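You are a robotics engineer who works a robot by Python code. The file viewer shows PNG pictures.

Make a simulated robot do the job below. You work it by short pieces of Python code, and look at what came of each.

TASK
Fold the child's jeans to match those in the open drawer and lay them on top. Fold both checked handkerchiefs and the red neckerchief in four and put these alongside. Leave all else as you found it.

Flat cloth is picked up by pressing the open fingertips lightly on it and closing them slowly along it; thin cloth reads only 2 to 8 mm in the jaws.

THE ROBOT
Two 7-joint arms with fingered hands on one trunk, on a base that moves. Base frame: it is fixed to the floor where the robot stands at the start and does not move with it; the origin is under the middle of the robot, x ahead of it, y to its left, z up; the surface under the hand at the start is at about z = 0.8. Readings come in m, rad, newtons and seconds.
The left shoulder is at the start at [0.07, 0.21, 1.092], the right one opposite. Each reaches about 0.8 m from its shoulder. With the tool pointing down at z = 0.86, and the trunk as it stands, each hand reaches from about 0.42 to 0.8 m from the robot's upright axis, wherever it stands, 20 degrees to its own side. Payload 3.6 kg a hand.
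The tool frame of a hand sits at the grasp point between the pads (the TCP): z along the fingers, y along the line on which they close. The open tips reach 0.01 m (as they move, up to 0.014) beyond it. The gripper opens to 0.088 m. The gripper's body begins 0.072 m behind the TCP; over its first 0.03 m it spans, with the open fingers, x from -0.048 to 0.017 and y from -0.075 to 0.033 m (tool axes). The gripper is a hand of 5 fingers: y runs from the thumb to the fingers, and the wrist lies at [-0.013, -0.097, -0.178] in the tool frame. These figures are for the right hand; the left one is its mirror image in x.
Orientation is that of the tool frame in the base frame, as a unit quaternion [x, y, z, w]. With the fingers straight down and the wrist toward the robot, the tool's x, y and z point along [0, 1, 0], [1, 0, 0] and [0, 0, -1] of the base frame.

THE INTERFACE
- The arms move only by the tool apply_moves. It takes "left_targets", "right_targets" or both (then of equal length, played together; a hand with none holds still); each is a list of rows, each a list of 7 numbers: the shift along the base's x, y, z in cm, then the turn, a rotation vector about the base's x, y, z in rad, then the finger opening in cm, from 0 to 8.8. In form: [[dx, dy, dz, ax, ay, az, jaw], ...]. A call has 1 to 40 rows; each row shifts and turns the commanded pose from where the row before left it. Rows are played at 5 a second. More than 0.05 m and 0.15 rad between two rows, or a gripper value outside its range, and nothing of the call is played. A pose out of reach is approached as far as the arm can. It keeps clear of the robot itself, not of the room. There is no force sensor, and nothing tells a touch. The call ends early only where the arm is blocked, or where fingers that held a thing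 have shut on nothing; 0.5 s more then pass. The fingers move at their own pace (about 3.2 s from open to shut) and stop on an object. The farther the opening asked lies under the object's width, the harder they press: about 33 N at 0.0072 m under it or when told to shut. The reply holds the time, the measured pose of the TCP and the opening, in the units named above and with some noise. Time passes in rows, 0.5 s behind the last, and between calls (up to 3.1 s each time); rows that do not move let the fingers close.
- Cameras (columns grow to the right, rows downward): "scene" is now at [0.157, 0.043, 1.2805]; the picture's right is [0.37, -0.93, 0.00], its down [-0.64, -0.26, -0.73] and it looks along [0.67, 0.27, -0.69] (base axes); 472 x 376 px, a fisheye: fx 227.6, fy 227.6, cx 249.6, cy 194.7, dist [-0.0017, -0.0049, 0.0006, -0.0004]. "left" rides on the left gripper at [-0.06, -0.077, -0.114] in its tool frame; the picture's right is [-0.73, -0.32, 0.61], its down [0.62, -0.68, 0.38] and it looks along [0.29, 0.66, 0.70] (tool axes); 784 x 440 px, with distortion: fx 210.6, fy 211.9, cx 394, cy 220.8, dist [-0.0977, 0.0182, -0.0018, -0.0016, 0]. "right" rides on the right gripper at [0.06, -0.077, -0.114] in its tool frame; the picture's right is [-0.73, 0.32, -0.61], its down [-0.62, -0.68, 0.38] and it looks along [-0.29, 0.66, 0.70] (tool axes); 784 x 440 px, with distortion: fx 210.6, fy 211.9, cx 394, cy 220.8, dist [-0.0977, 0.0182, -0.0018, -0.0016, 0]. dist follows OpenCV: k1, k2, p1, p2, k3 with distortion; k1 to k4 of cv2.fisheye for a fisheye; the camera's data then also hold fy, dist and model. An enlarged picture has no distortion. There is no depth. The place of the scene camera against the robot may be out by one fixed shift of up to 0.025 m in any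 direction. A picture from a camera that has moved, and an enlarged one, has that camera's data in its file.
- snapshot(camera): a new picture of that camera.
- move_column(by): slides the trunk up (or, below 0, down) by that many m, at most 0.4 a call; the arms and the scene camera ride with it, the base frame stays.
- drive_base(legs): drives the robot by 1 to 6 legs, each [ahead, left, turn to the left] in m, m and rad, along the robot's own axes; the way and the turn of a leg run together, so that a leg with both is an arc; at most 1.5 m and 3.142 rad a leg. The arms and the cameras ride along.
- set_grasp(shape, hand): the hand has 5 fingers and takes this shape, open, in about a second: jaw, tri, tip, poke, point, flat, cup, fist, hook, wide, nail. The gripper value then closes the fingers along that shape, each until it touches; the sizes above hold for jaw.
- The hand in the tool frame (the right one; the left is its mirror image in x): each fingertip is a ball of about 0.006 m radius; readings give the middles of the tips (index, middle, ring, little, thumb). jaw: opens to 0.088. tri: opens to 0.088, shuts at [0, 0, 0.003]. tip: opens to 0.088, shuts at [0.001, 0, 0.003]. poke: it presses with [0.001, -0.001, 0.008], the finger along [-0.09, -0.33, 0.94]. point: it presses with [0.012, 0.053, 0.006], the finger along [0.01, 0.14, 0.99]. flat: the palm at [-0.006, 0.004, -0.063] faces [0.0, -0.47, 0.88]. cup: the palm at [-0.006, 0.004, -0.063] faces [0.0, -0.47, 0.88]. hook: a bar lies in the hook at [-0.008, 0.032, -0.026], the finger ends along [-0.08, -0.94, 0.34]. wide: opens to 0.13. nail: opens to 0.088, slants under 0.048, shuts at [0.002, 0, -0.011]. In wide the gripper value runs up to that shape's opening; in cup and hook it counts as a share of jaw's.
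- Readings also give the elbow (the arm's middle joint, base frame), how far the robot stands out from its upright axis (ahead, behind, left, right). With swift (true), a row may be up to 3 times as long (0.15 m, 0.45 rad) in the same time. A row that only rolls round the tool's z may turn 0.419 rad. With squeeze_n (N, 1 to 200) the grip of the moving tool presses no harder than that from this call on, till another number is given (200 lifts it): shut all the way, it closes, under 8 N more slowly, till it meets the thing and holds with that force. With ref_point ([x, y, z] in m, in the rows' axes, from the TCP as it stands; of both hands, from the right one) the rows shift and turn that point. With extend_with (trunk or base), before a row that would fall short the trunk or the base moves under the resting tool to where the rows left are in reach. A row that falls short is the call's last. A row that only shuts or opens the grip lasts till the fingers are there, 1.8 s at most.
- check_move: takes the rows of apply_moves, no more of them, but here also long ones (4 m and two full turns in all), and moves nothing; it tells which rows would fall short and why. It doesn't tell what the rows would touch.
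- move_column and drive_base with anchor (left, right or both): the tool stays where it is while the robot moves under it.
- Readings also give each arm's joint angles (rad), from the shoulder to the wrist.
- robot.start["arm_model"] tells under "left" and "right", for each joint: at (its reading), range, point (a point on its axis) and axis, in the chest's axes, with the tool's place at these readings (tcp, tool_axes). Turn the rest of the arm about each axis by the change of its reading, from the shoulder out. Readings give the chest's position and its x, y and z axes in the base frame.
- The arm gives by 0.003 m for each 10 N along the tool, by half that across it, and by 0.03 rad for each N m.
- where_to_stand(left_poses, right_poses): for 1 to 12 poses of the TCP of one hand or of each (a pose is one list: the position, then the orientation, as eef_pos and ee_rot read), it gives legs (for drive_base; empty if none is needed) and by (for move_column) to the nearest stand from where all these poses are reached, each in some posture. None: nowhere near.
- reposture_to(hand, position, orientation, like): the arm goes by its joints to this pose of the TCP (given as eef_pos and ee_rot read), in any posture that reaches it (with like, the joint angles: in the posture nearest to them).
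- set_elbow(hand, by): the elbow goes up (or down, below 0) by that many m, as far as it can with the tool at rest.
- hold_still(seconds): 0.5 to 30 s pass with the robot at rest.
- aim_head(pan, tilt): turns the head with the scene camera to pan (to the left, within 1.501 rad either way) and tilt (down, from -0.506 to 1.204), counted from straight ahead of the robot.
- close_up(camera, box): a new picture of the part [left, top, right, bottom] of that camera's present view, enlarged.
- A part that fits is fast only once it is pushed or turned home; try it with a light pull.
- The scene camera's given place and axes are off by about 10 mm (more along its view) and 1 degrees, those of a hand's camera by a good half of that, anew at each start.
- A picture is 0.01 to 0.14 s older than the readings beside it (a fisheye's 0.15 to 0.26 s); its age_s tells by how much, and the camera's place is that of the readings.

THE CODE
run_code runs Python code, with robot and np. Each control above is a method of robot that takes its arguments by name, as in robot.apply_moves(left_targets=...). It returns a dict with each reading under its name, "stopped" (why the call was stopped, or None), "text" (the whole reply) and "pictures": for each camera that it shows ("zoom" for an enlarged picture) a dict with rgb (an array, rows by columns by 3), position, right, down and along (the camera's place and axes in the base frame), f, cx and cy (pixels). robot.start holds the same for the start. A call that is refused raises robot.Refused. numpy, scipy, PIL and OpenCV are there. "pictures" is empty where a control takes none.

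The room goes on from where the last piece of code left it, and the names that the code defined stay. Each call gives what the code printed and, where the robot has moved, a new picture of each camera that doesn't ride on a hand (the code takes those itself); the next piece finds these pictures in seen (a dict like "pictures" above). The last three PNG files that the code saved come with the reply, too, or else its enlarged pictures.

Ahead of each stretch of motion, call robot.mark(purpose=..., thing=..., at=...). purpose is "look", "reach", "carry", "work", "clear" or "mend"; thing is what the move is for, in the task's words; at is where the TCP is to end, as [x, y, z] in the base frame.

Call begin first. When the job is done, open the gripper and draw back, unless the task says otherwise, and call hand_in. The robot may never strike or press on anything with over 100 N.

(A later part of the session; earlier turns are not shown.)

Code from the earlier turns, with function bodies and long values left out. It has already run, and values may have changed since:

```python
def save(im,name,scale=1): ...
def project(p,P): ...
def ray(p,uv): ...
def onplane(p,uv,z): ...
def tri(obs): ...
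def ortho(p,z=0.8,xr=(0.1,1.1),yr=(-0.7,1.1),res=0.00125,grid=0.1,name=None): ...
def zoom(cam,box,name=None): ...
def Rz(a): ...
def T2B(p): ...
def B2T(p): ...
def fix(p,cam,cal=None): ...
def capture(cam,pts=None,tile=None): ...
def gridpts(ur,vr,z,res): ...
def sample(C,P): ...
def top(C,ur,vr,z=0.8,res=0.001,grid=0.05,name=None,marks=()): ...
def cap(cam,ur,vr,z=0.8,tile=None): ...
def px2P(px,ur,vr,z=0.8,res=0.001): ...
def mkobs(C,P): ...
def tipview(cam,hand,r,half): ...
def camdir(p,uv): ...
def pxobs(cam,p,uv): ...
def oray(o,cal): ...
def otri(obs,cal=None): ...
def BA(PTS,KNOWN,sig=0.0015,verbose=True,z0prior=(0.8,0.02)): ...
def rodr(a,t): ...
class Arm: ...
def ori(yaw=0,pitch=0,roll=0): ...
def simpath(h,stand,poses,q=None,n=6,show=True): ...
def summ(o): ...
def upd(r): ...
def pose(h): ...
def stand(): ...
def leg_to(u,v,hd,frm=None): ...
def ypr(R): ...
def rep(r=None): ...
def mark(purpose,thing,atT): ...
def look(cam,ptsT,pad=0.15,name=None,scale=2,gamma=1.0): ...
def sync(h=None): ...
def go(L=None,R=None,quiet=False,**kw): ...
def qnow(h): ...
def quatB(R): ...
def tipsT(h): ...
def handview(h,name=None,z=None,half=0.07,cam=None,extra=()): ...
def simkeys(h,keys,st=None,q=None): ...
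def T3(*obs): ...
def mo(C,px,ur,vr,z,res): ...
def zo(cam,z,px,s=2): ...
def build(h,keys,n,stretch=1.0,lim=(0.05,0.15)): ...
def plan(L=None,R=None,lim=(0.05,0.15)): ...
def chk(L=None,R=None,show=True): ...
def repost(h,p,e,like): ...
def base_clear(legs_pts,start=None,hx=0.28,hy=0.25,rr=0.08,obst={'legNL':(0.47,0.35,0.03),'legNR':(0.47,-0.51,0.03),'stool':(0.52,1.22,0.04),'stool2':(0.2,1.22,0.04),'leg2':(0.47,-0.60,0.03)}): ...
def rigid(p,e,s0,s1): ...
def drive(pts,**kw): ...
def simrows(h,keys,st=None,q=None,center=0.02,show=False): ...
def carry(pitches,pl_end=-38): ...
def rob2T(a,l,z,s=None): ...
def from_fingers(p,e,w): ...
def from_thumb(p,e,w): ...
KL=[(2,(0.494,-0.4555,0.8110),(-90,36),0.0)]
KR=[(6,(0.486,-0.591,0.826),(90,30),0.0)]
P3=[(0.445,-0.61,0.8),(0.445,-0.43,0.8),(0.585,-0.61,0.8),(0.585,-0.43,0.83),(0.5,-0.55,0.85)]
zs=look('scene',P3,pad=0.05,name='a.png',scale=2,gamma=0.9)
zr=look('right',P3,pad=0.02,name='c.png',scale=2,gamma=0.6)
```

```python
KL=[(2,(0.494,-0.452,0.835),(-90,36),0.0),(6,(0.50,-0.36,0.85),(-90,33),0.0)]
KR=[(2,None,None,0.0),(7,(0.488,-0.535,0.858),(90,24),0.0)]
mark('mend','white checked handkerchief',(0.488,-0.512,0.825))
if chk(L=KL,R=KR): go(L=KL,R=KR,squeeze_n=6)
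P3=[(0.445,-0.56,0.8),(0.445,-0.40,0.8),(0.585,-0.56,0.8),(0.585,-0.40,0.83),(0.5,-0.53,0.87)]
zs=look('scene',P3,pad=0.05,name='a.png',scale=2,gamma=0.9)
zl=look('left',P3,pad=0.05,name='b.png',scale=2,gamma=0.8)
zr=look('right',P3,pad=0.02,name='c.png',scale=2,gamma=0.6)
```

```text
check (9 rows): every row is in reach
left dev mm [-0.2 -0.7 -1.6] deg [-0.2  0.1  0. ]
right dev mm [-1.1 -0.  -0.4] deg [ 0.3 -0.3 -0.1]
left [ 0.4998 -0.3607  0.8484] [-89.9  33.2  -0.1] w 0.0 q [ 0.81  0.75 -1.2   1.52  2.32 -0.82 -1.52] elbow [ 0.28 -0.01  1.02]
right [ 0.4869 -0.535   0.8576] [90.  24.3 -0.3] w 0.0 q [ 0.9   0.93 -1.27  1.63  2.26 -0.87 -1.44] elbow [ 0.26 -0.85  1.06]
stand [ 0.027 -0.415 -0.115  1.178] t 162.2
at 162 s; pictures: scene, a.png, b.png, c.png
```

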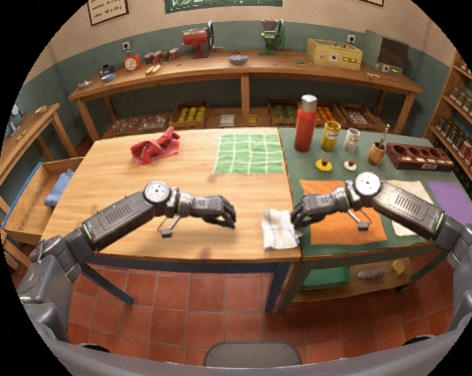

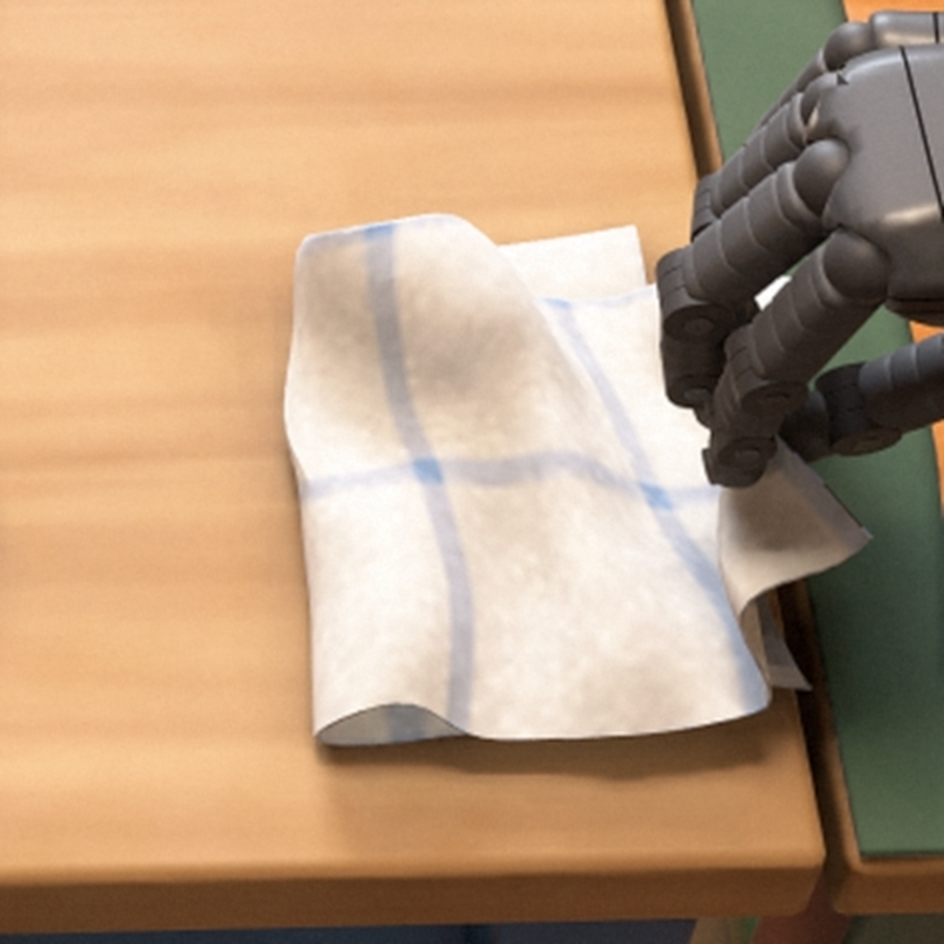

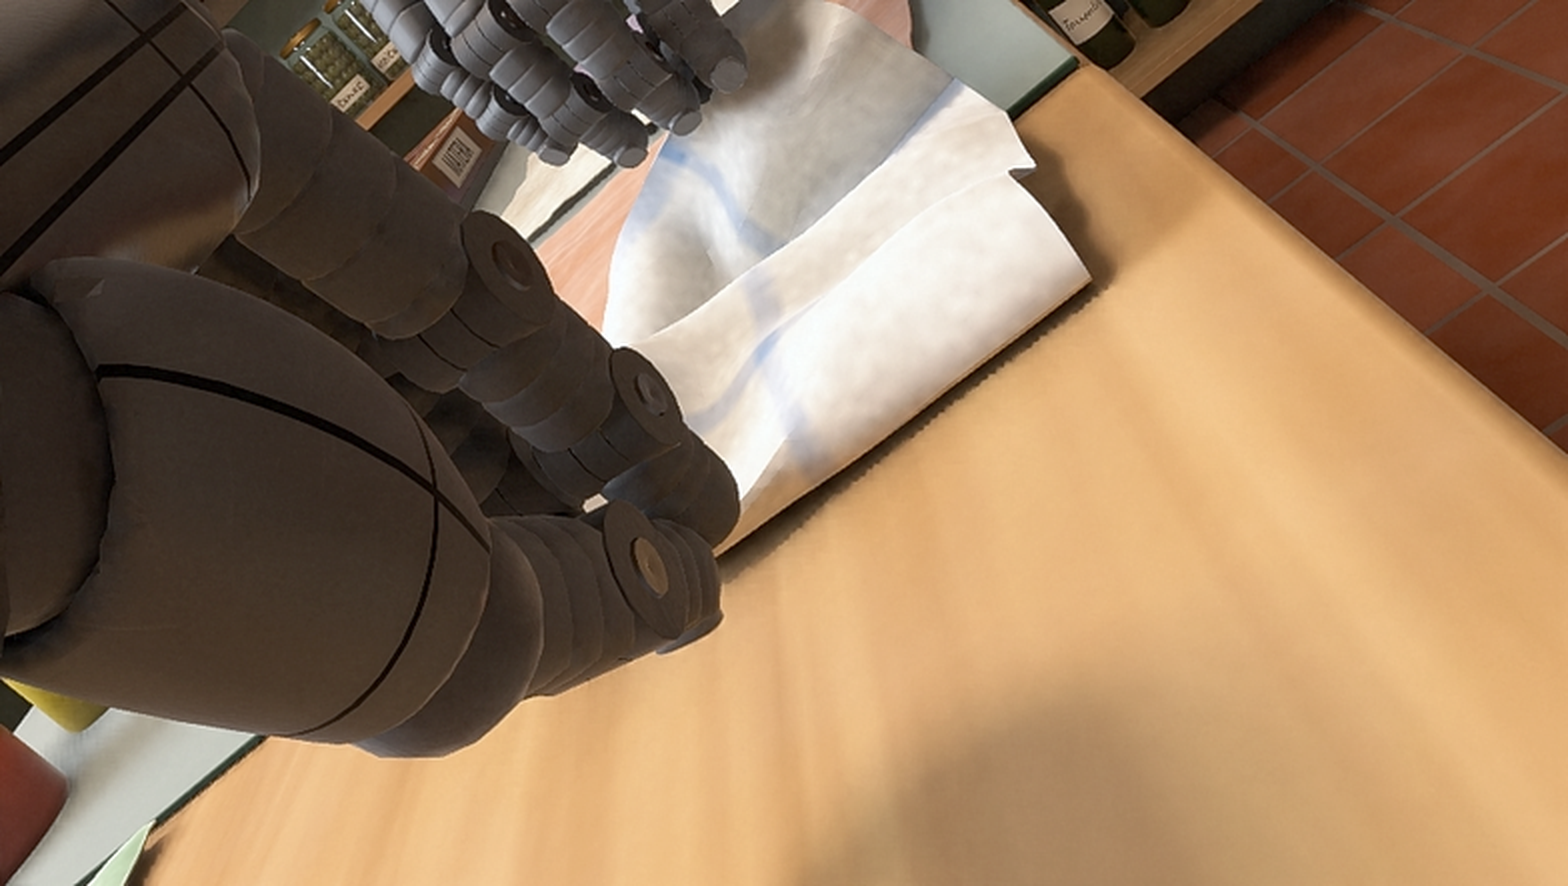

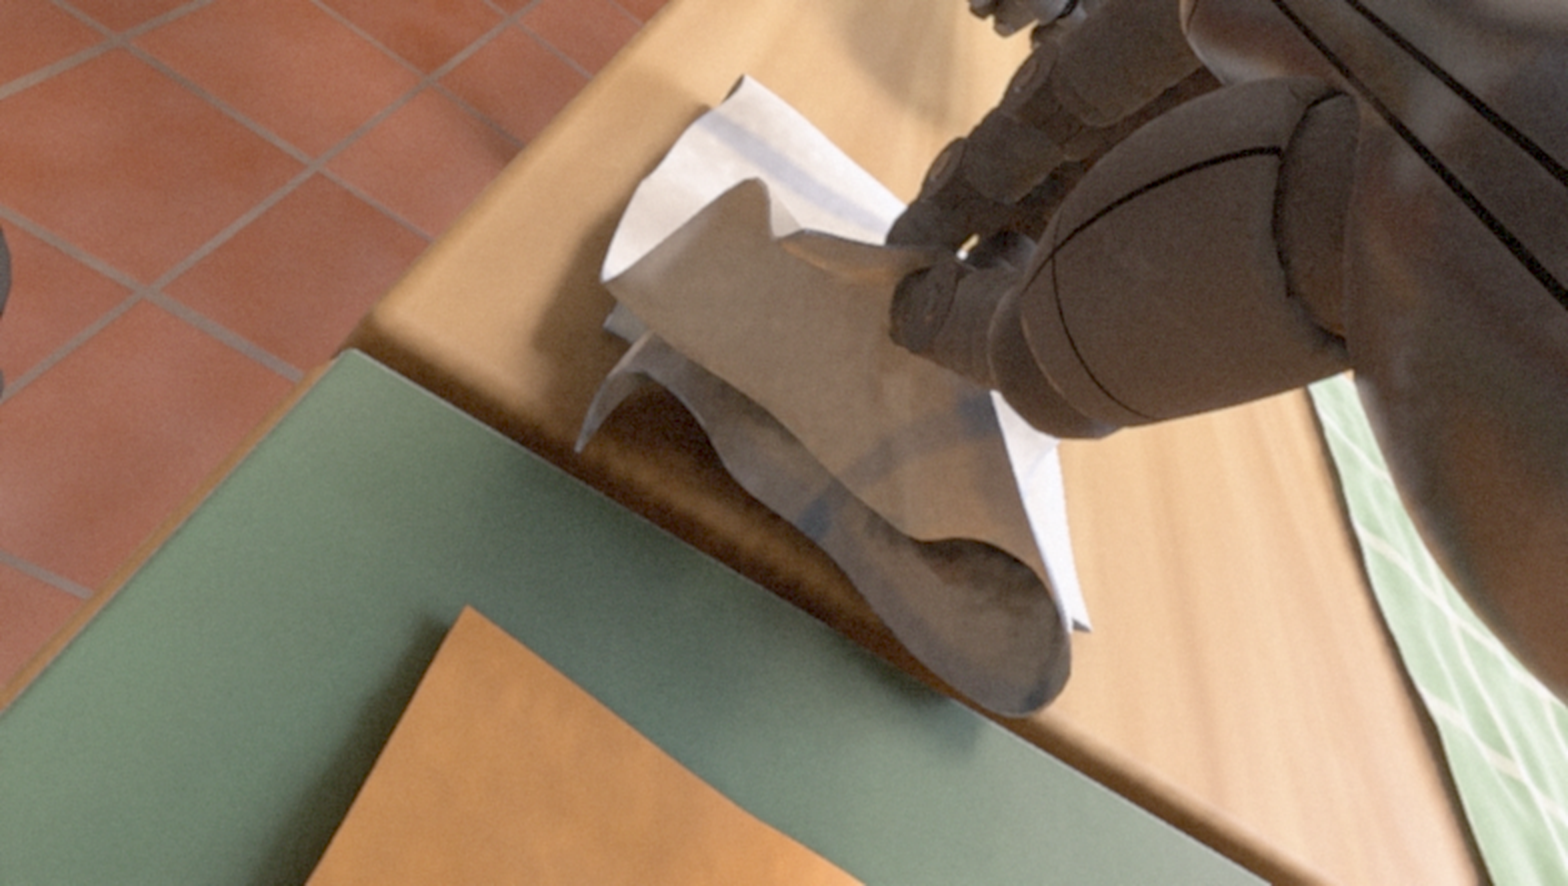

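```python
KL=[(6,(0.52,-0.24,0.88),(-85,28),0.0)]
KR=[(4,(0.487,-0.525,0.915),(90,18),0.0),(3,(0.487,-0.475,0.943),(90,12),0.0),(3,(0.487,-0.415,0.944),(90,8),0.0),(4,(0.487,-0.355,0.912),(90,4),0.0)]
simrows('right',KR); simrows('left',KL)
mark('mend','white checked handkerchief',(0.487,-0.355,0.912))
if chk(L=KL,R=KR): go(L=KL,R=KR,squeeze_n=10)
P3=[(0.44,-0.56,0.8),(0.44,-0.34,0.8),(0.585,-0.56,0.8),(0.585,-0.34,0.83),(0.5,-0.36,0.92)]
zs=look('scene',P3,pad=0.05,name='a.png',scale=2,gamma=0.9)
zl=look('left',P3,pad=0.05,name='b.png',scale=2,gamma=0.8)
zr=look('right',P3,pad=0.02,name='c.png',scale=2,gamma=0.7)
```

```text
right err 0.000 margin 0.53 j6 q6 -0.89..-0.83 q2max 0.94 elbow zmin 1.06 end [ 1.33  0.43 -1.56  1.66  1.65 -0.83 -0.46] [ 0.38 -0.73  1.11]
left err 0.000 margin 0.41 j6 q6 -1.00..-0.86 q2max 0.96 elbow zmin 1.02 end [ 0.83  0.96 -1.09  1.48  2.35 -1.   -1.51] [0.25 0.03 1.06]
check (14 rows): every row is in reach
left dev mm [-0.5 -1.4 -1.5] deg [-0.2 -0.1 -0.2]
right dev mm [-1.4 -0.6 -0.5] deg [ 0.2 -0.   0.1]
left [ 0.5195 -0.2414  0.8785] [-85.3  28.2   0.1] w 0.0 q [ 0.87  0.99 -1.16  1.52  2.4  -0.96 -1.53] elbow [0.25 0.04 1.06]
right [ 0.4856 -0.3556  0.9115] [90.1  4.2 -0. ] w 0.0 q [ 1.34  0.45 -1.57  1.69  1.64 -0.82 -0.45] elbow [ 0.38 -0.73  1.11]
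stand [ 0.027 -0.415 -0.115  1.178] t 166.3
at 166 s; pictures: scene, a.png, b.png, c.png
```

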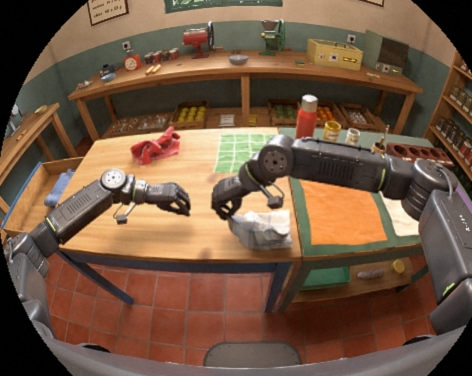

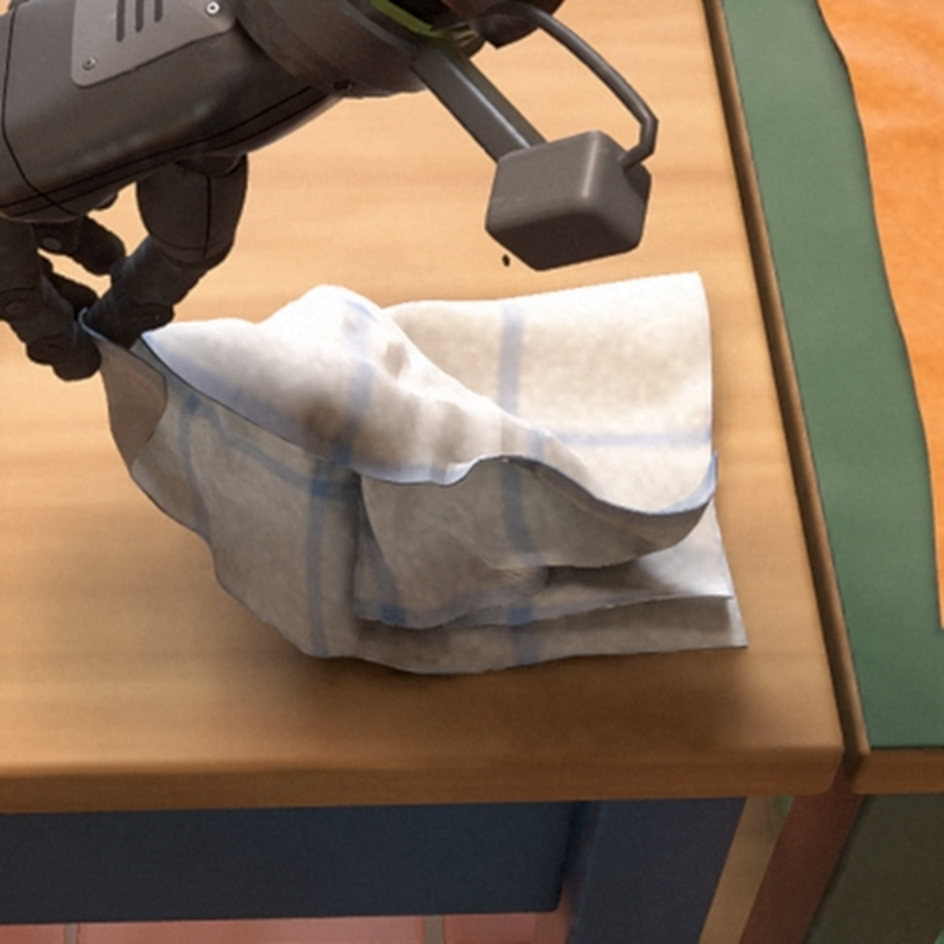

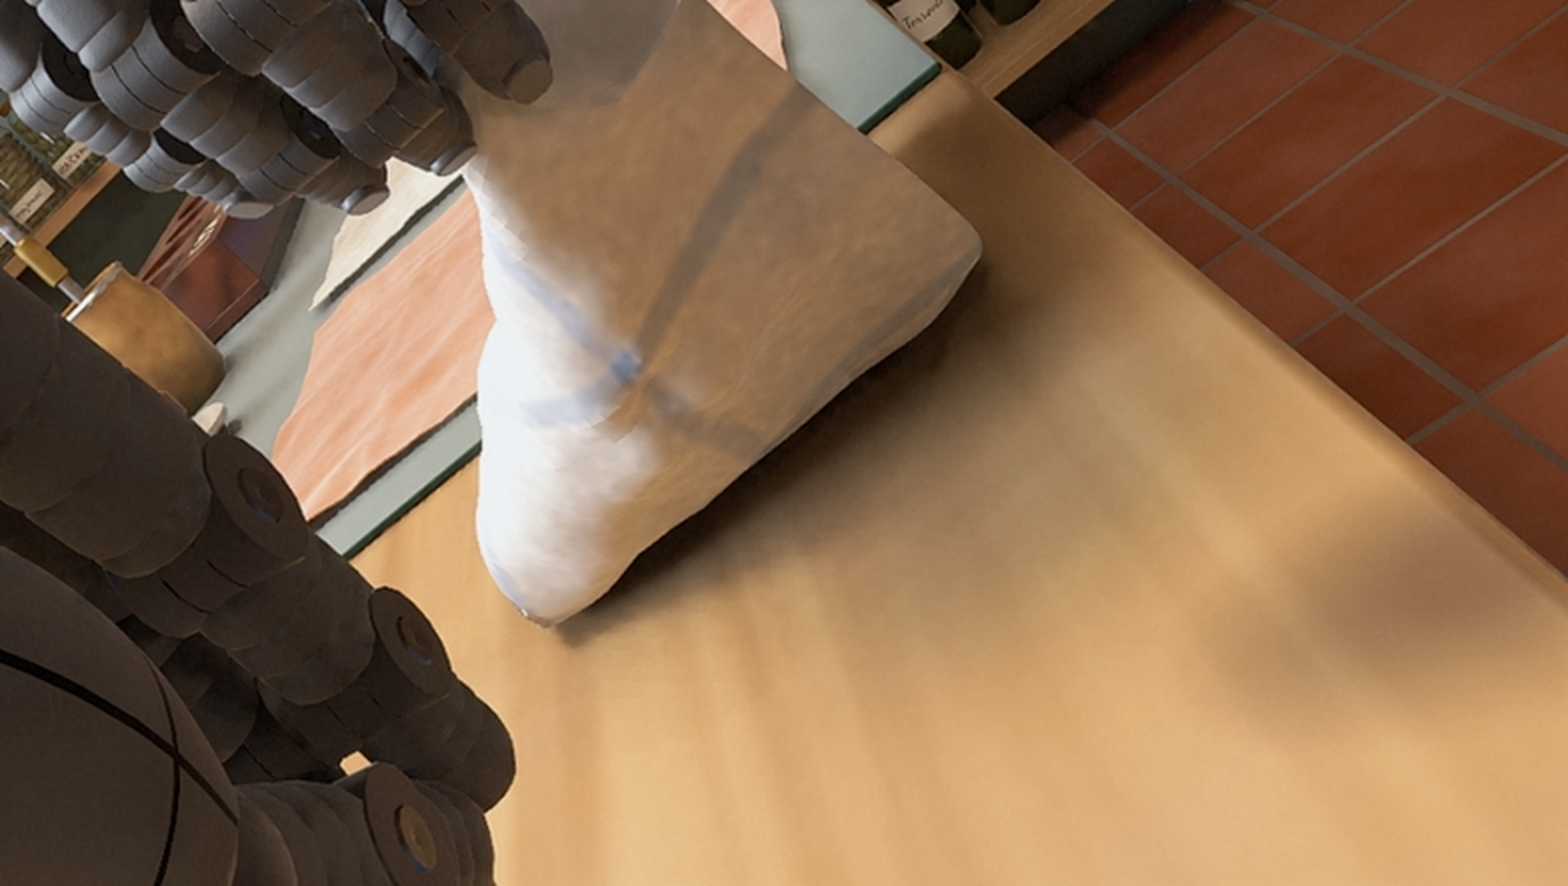

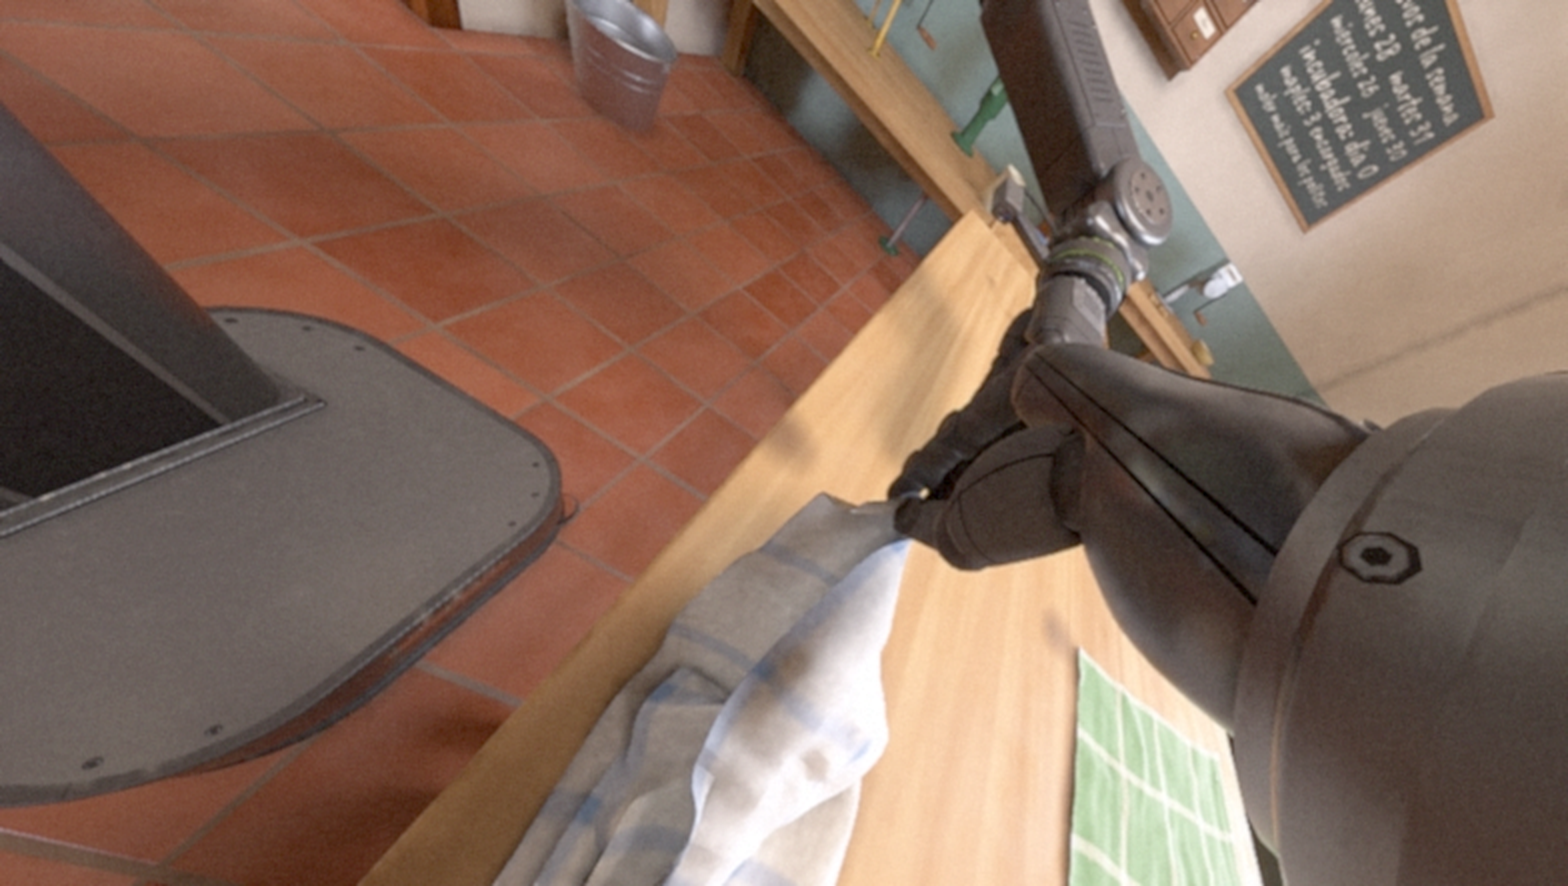

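```python
P4=[(0.445,-0.53,0.8),(0.445,-0.40,0.8),(0.55,-0.53,0.8),(0.55,-0.40,0.83)]
zs=look('scene',P4,pad=0.02,name='a.png',scale=2,gamma=0.9)
full=robot.snapshot(camera='right')['pictures']['right']
z2=robot.close_up(camera='right',box=[200,230,500,440])['pictures']['zoom']; save(z2['rgb'],'b.png',2)
```

```text
at 166 s; pictures: a.png, b.png
```

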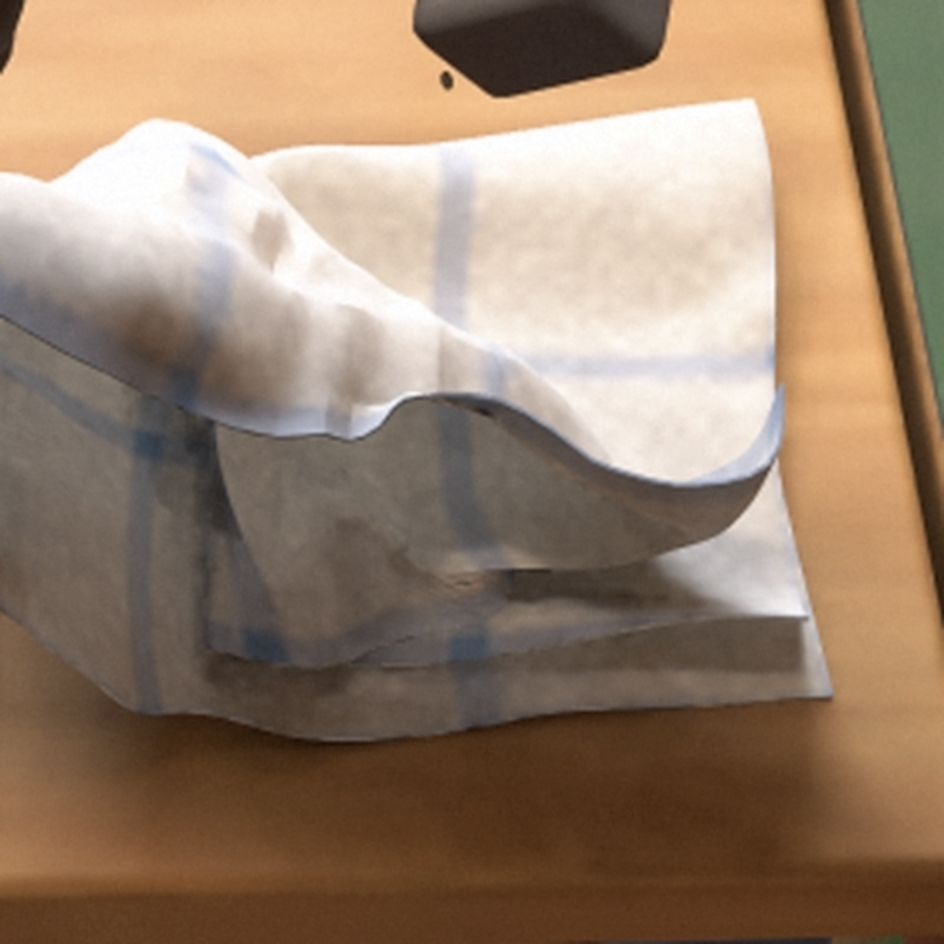

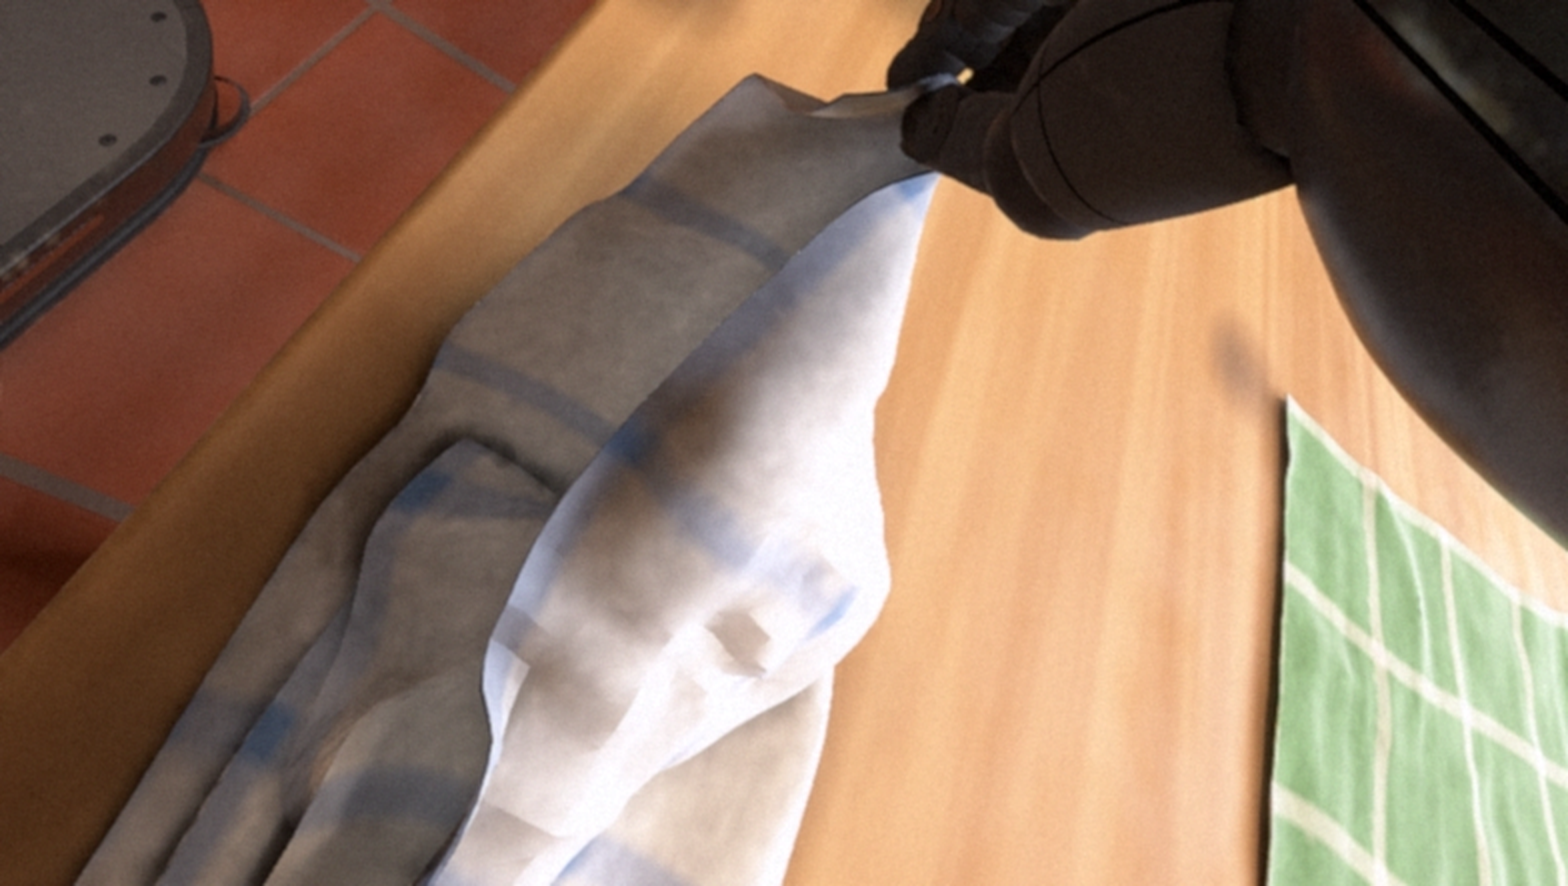

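```python
for px in [(830,695),(752,100),(808,617)]:
    print(B2T(onplane(fix(zs,'scene'),np.array(px)/2-0.5,0.802)).round(3))
KR=[(3,(0.488,-0.405,0.918),(90,10),0.0),(3,(0.489,-0.465,0.898),(90,18),0.0),(3,(0.490,-0.502,0.862),(90,26),0.0),(3,(0.490,-0.514,0.828),(90,32),0.0)]
KL=[(4,None,None,0.0),(8,(0.505,-0.36,0.85),(-90,34),0.0)]
mark('mend','white checked handkerchief',(0.49,-0.514,0.828))
if chk(L=KL,R=KR): go(L=KL,R=KR)
P3=[(0.44,-0.55,0.8),(0.44,-0.39,0.8),(0.585,-0.55,0.8),(0.585,-0.39,0.83)]
zs=look('scene',P3,pad=0.05,name='a.png',scale=2,gamma=0.9)
zl=look('left',P3,pad=0.05,name='b.png',scale=2,gamma=0.8)
zr=look('right',P3,pad=0.02,name='c.png',scale=2,gamma=0.7)
```

```text
[ 0.456 -0.525  0.802]
[ 0.582 -0.528  0.802]
[ 0.47  -0.523  0.802]
check (12 rows): every row is in reach
left dev mm [-0.7 -1.5 -1.2] deg [-0.3  0.1  0. ]
right dev mm [-1.6 -0.7  0. ] deg [0.2 0.  0. ]
left [ 0.5043 -0.3615  0.8488] [-90.   34.3  -0.1] w 0.0 q [ 0.81  0.74 -1.19  1.49  2.35 -0.83 -1.56] elbow [ 0.28 -0.02  1.02]
right [ 0.4884 -0.5147  0.828 ] [90.  32.2  0. ] w 0.0 q [ 0.75  0.82 -1.16  1.49  2.37 -0.91 -1.63] elbow [ 0.26 -0.83  1.02]
stand [ 0.027 -0.415 -0.115  1.178] t 170.0
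at 170 s; pictures: scene, a.png, b.png, c.png
```

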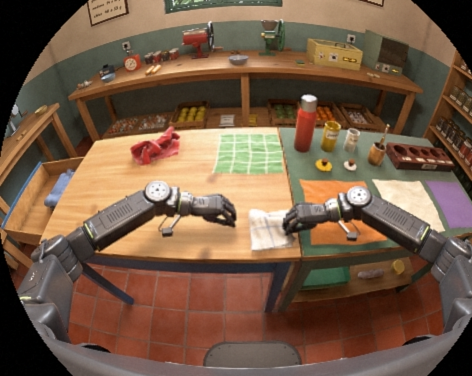

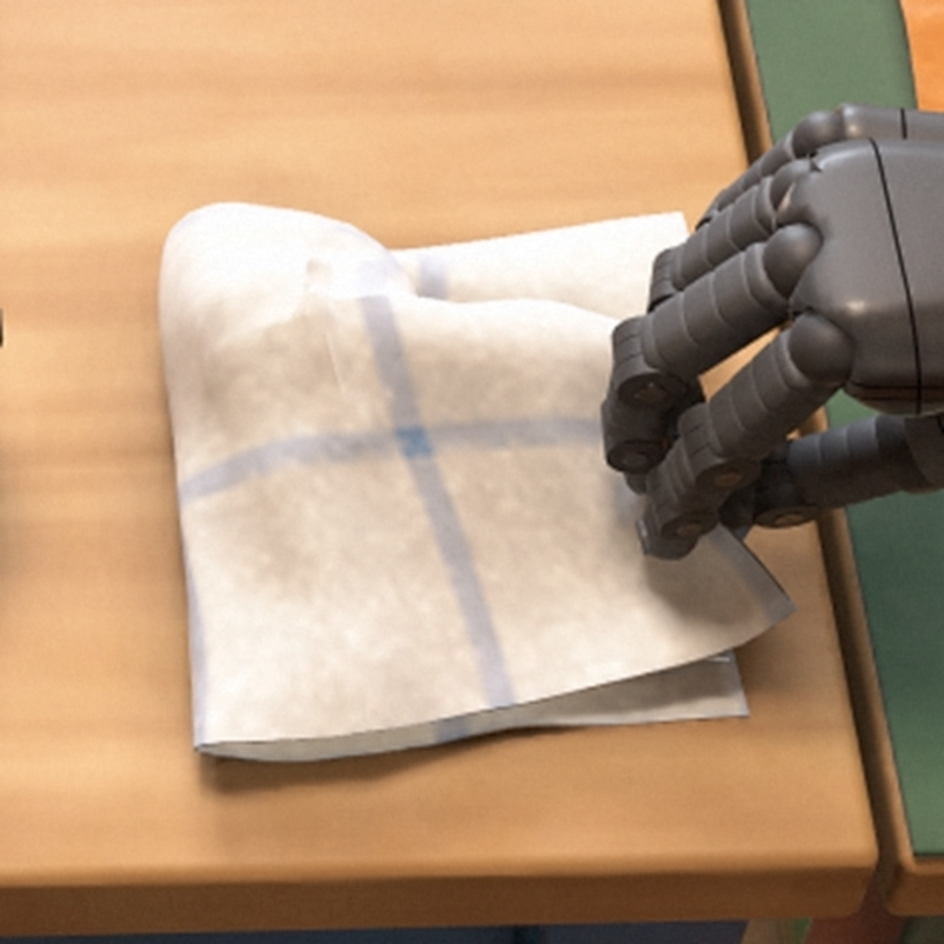

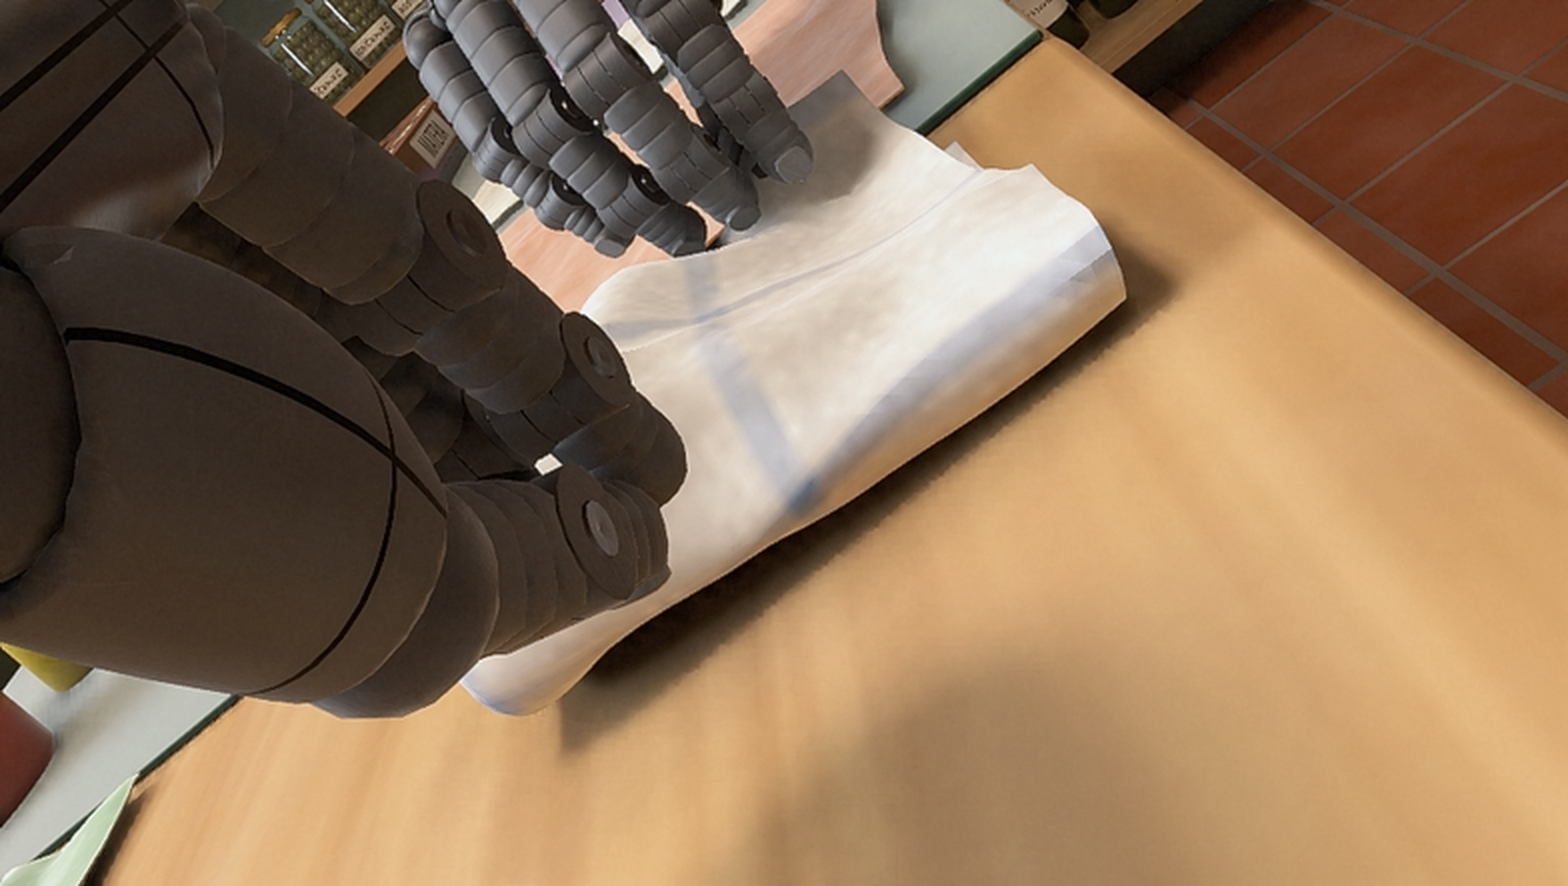

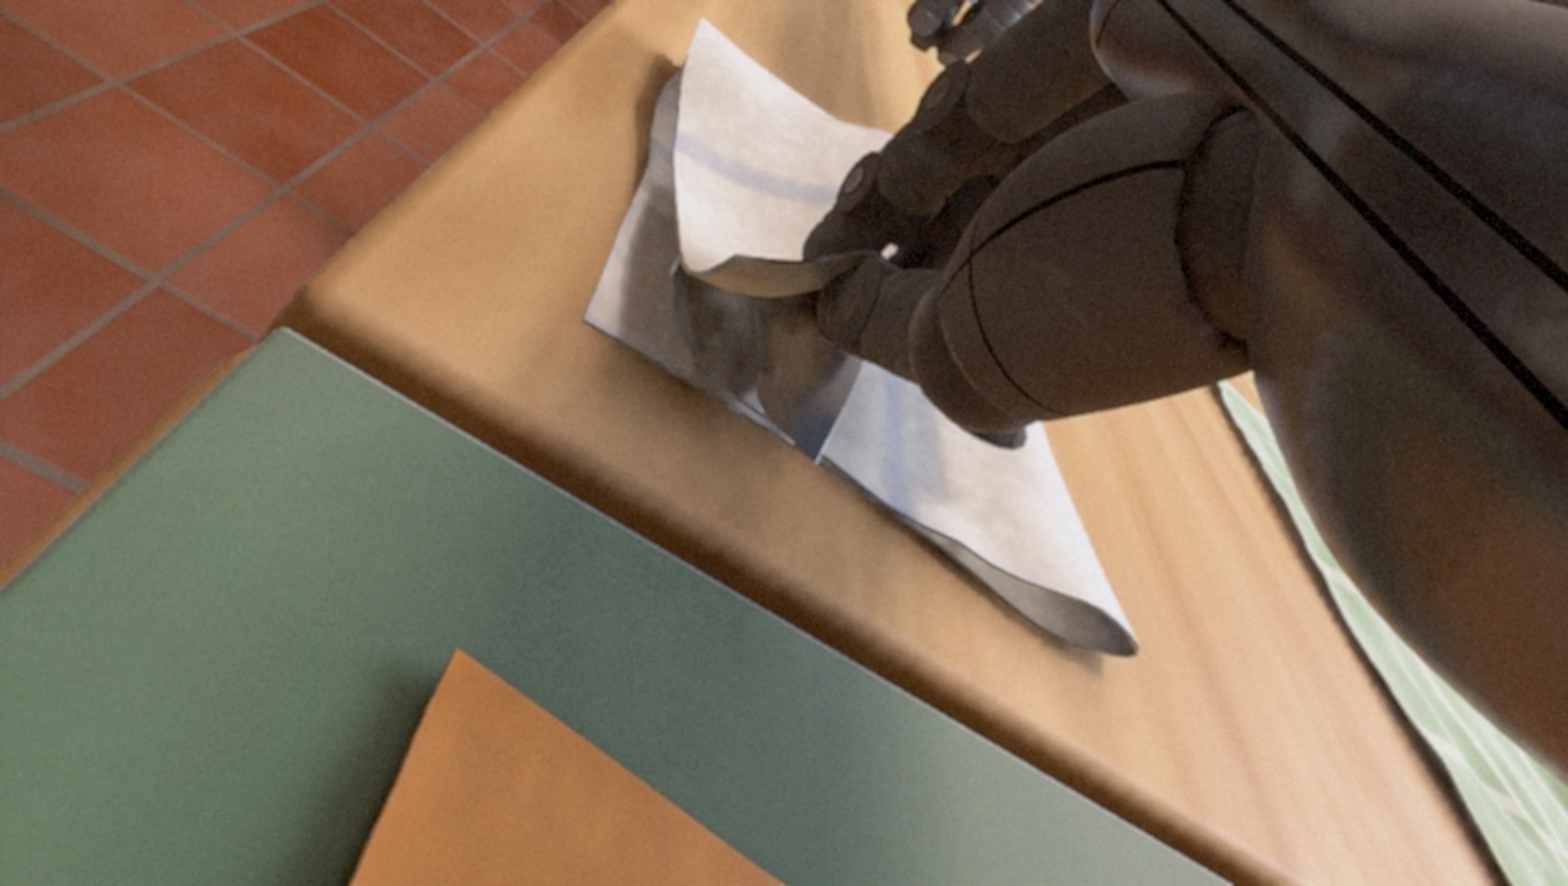

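```python
KL=[(3,(0.492,-0.412,0.838),(-90,30),0.0),(3,(0.490,-0.416,0.8125),(-90,30),0.0)]
KR=[(3,None,None,0.0),(3,(0.486,-0.517,0.821),(90,32),0.0),(3,(0.486,-0.523,0.821),(90,30),0.018),(4,(0.486,-0.562,0.822),(90,24),0.018),(3,(0.49,-0.575,0.85),(90,24),0.022)]
mark('mend','white checked handkerchief',(0.49,-0.575,0.85))
if chk(L=KL,R=KR): go(L=KL,R=KR)
P3=[(0.44,-0.55,0.8),(0.44,-0.39,0.8),(0.585,-0.55,0.8),(0.585,-0.39,0.83)]
zs=look('scene',P3,pad=0.05,name='a.png',scale=2,gamma=0.9)
zl=look('left',P3,pad=0.05,name='b.png',scale=2,gamma=0.8)
zr=look('right',P3,pad=0.02,name='c.png',scale=2,gamma=0.7)
```

```text
check (16 rows): every row is in reach
left dev mm [-0.7 -0.9 -1.7] deg [-0.2  0.2  0.1]
right dev mm [-1.7 -0.3 -0.3] deg [ 0.2  0.2 -0.2]
left [ 0.4893 -0.4169  0.8108] [-89.8  30.2  -0.3] w 0.0 q [ 0.82  0.62 -1.31  1.48  2.22 -0.69 -1.47] elbow [ 0.3  -0.05  1.  ]
right [ 0.4883 -0.5753  0.8497] [89.8 24.2  0.2] w 0.0224 q [ 0.84  0.97 -1.19  1.56  2.3  -0.97 -1.53] elbow [ 0.25 -0.86  1.06]
stand [ 0.027 -0.415 -0.115  1.178] t 173.7
at 177 s; pictures: scene, a.png, b.png, c.png
```

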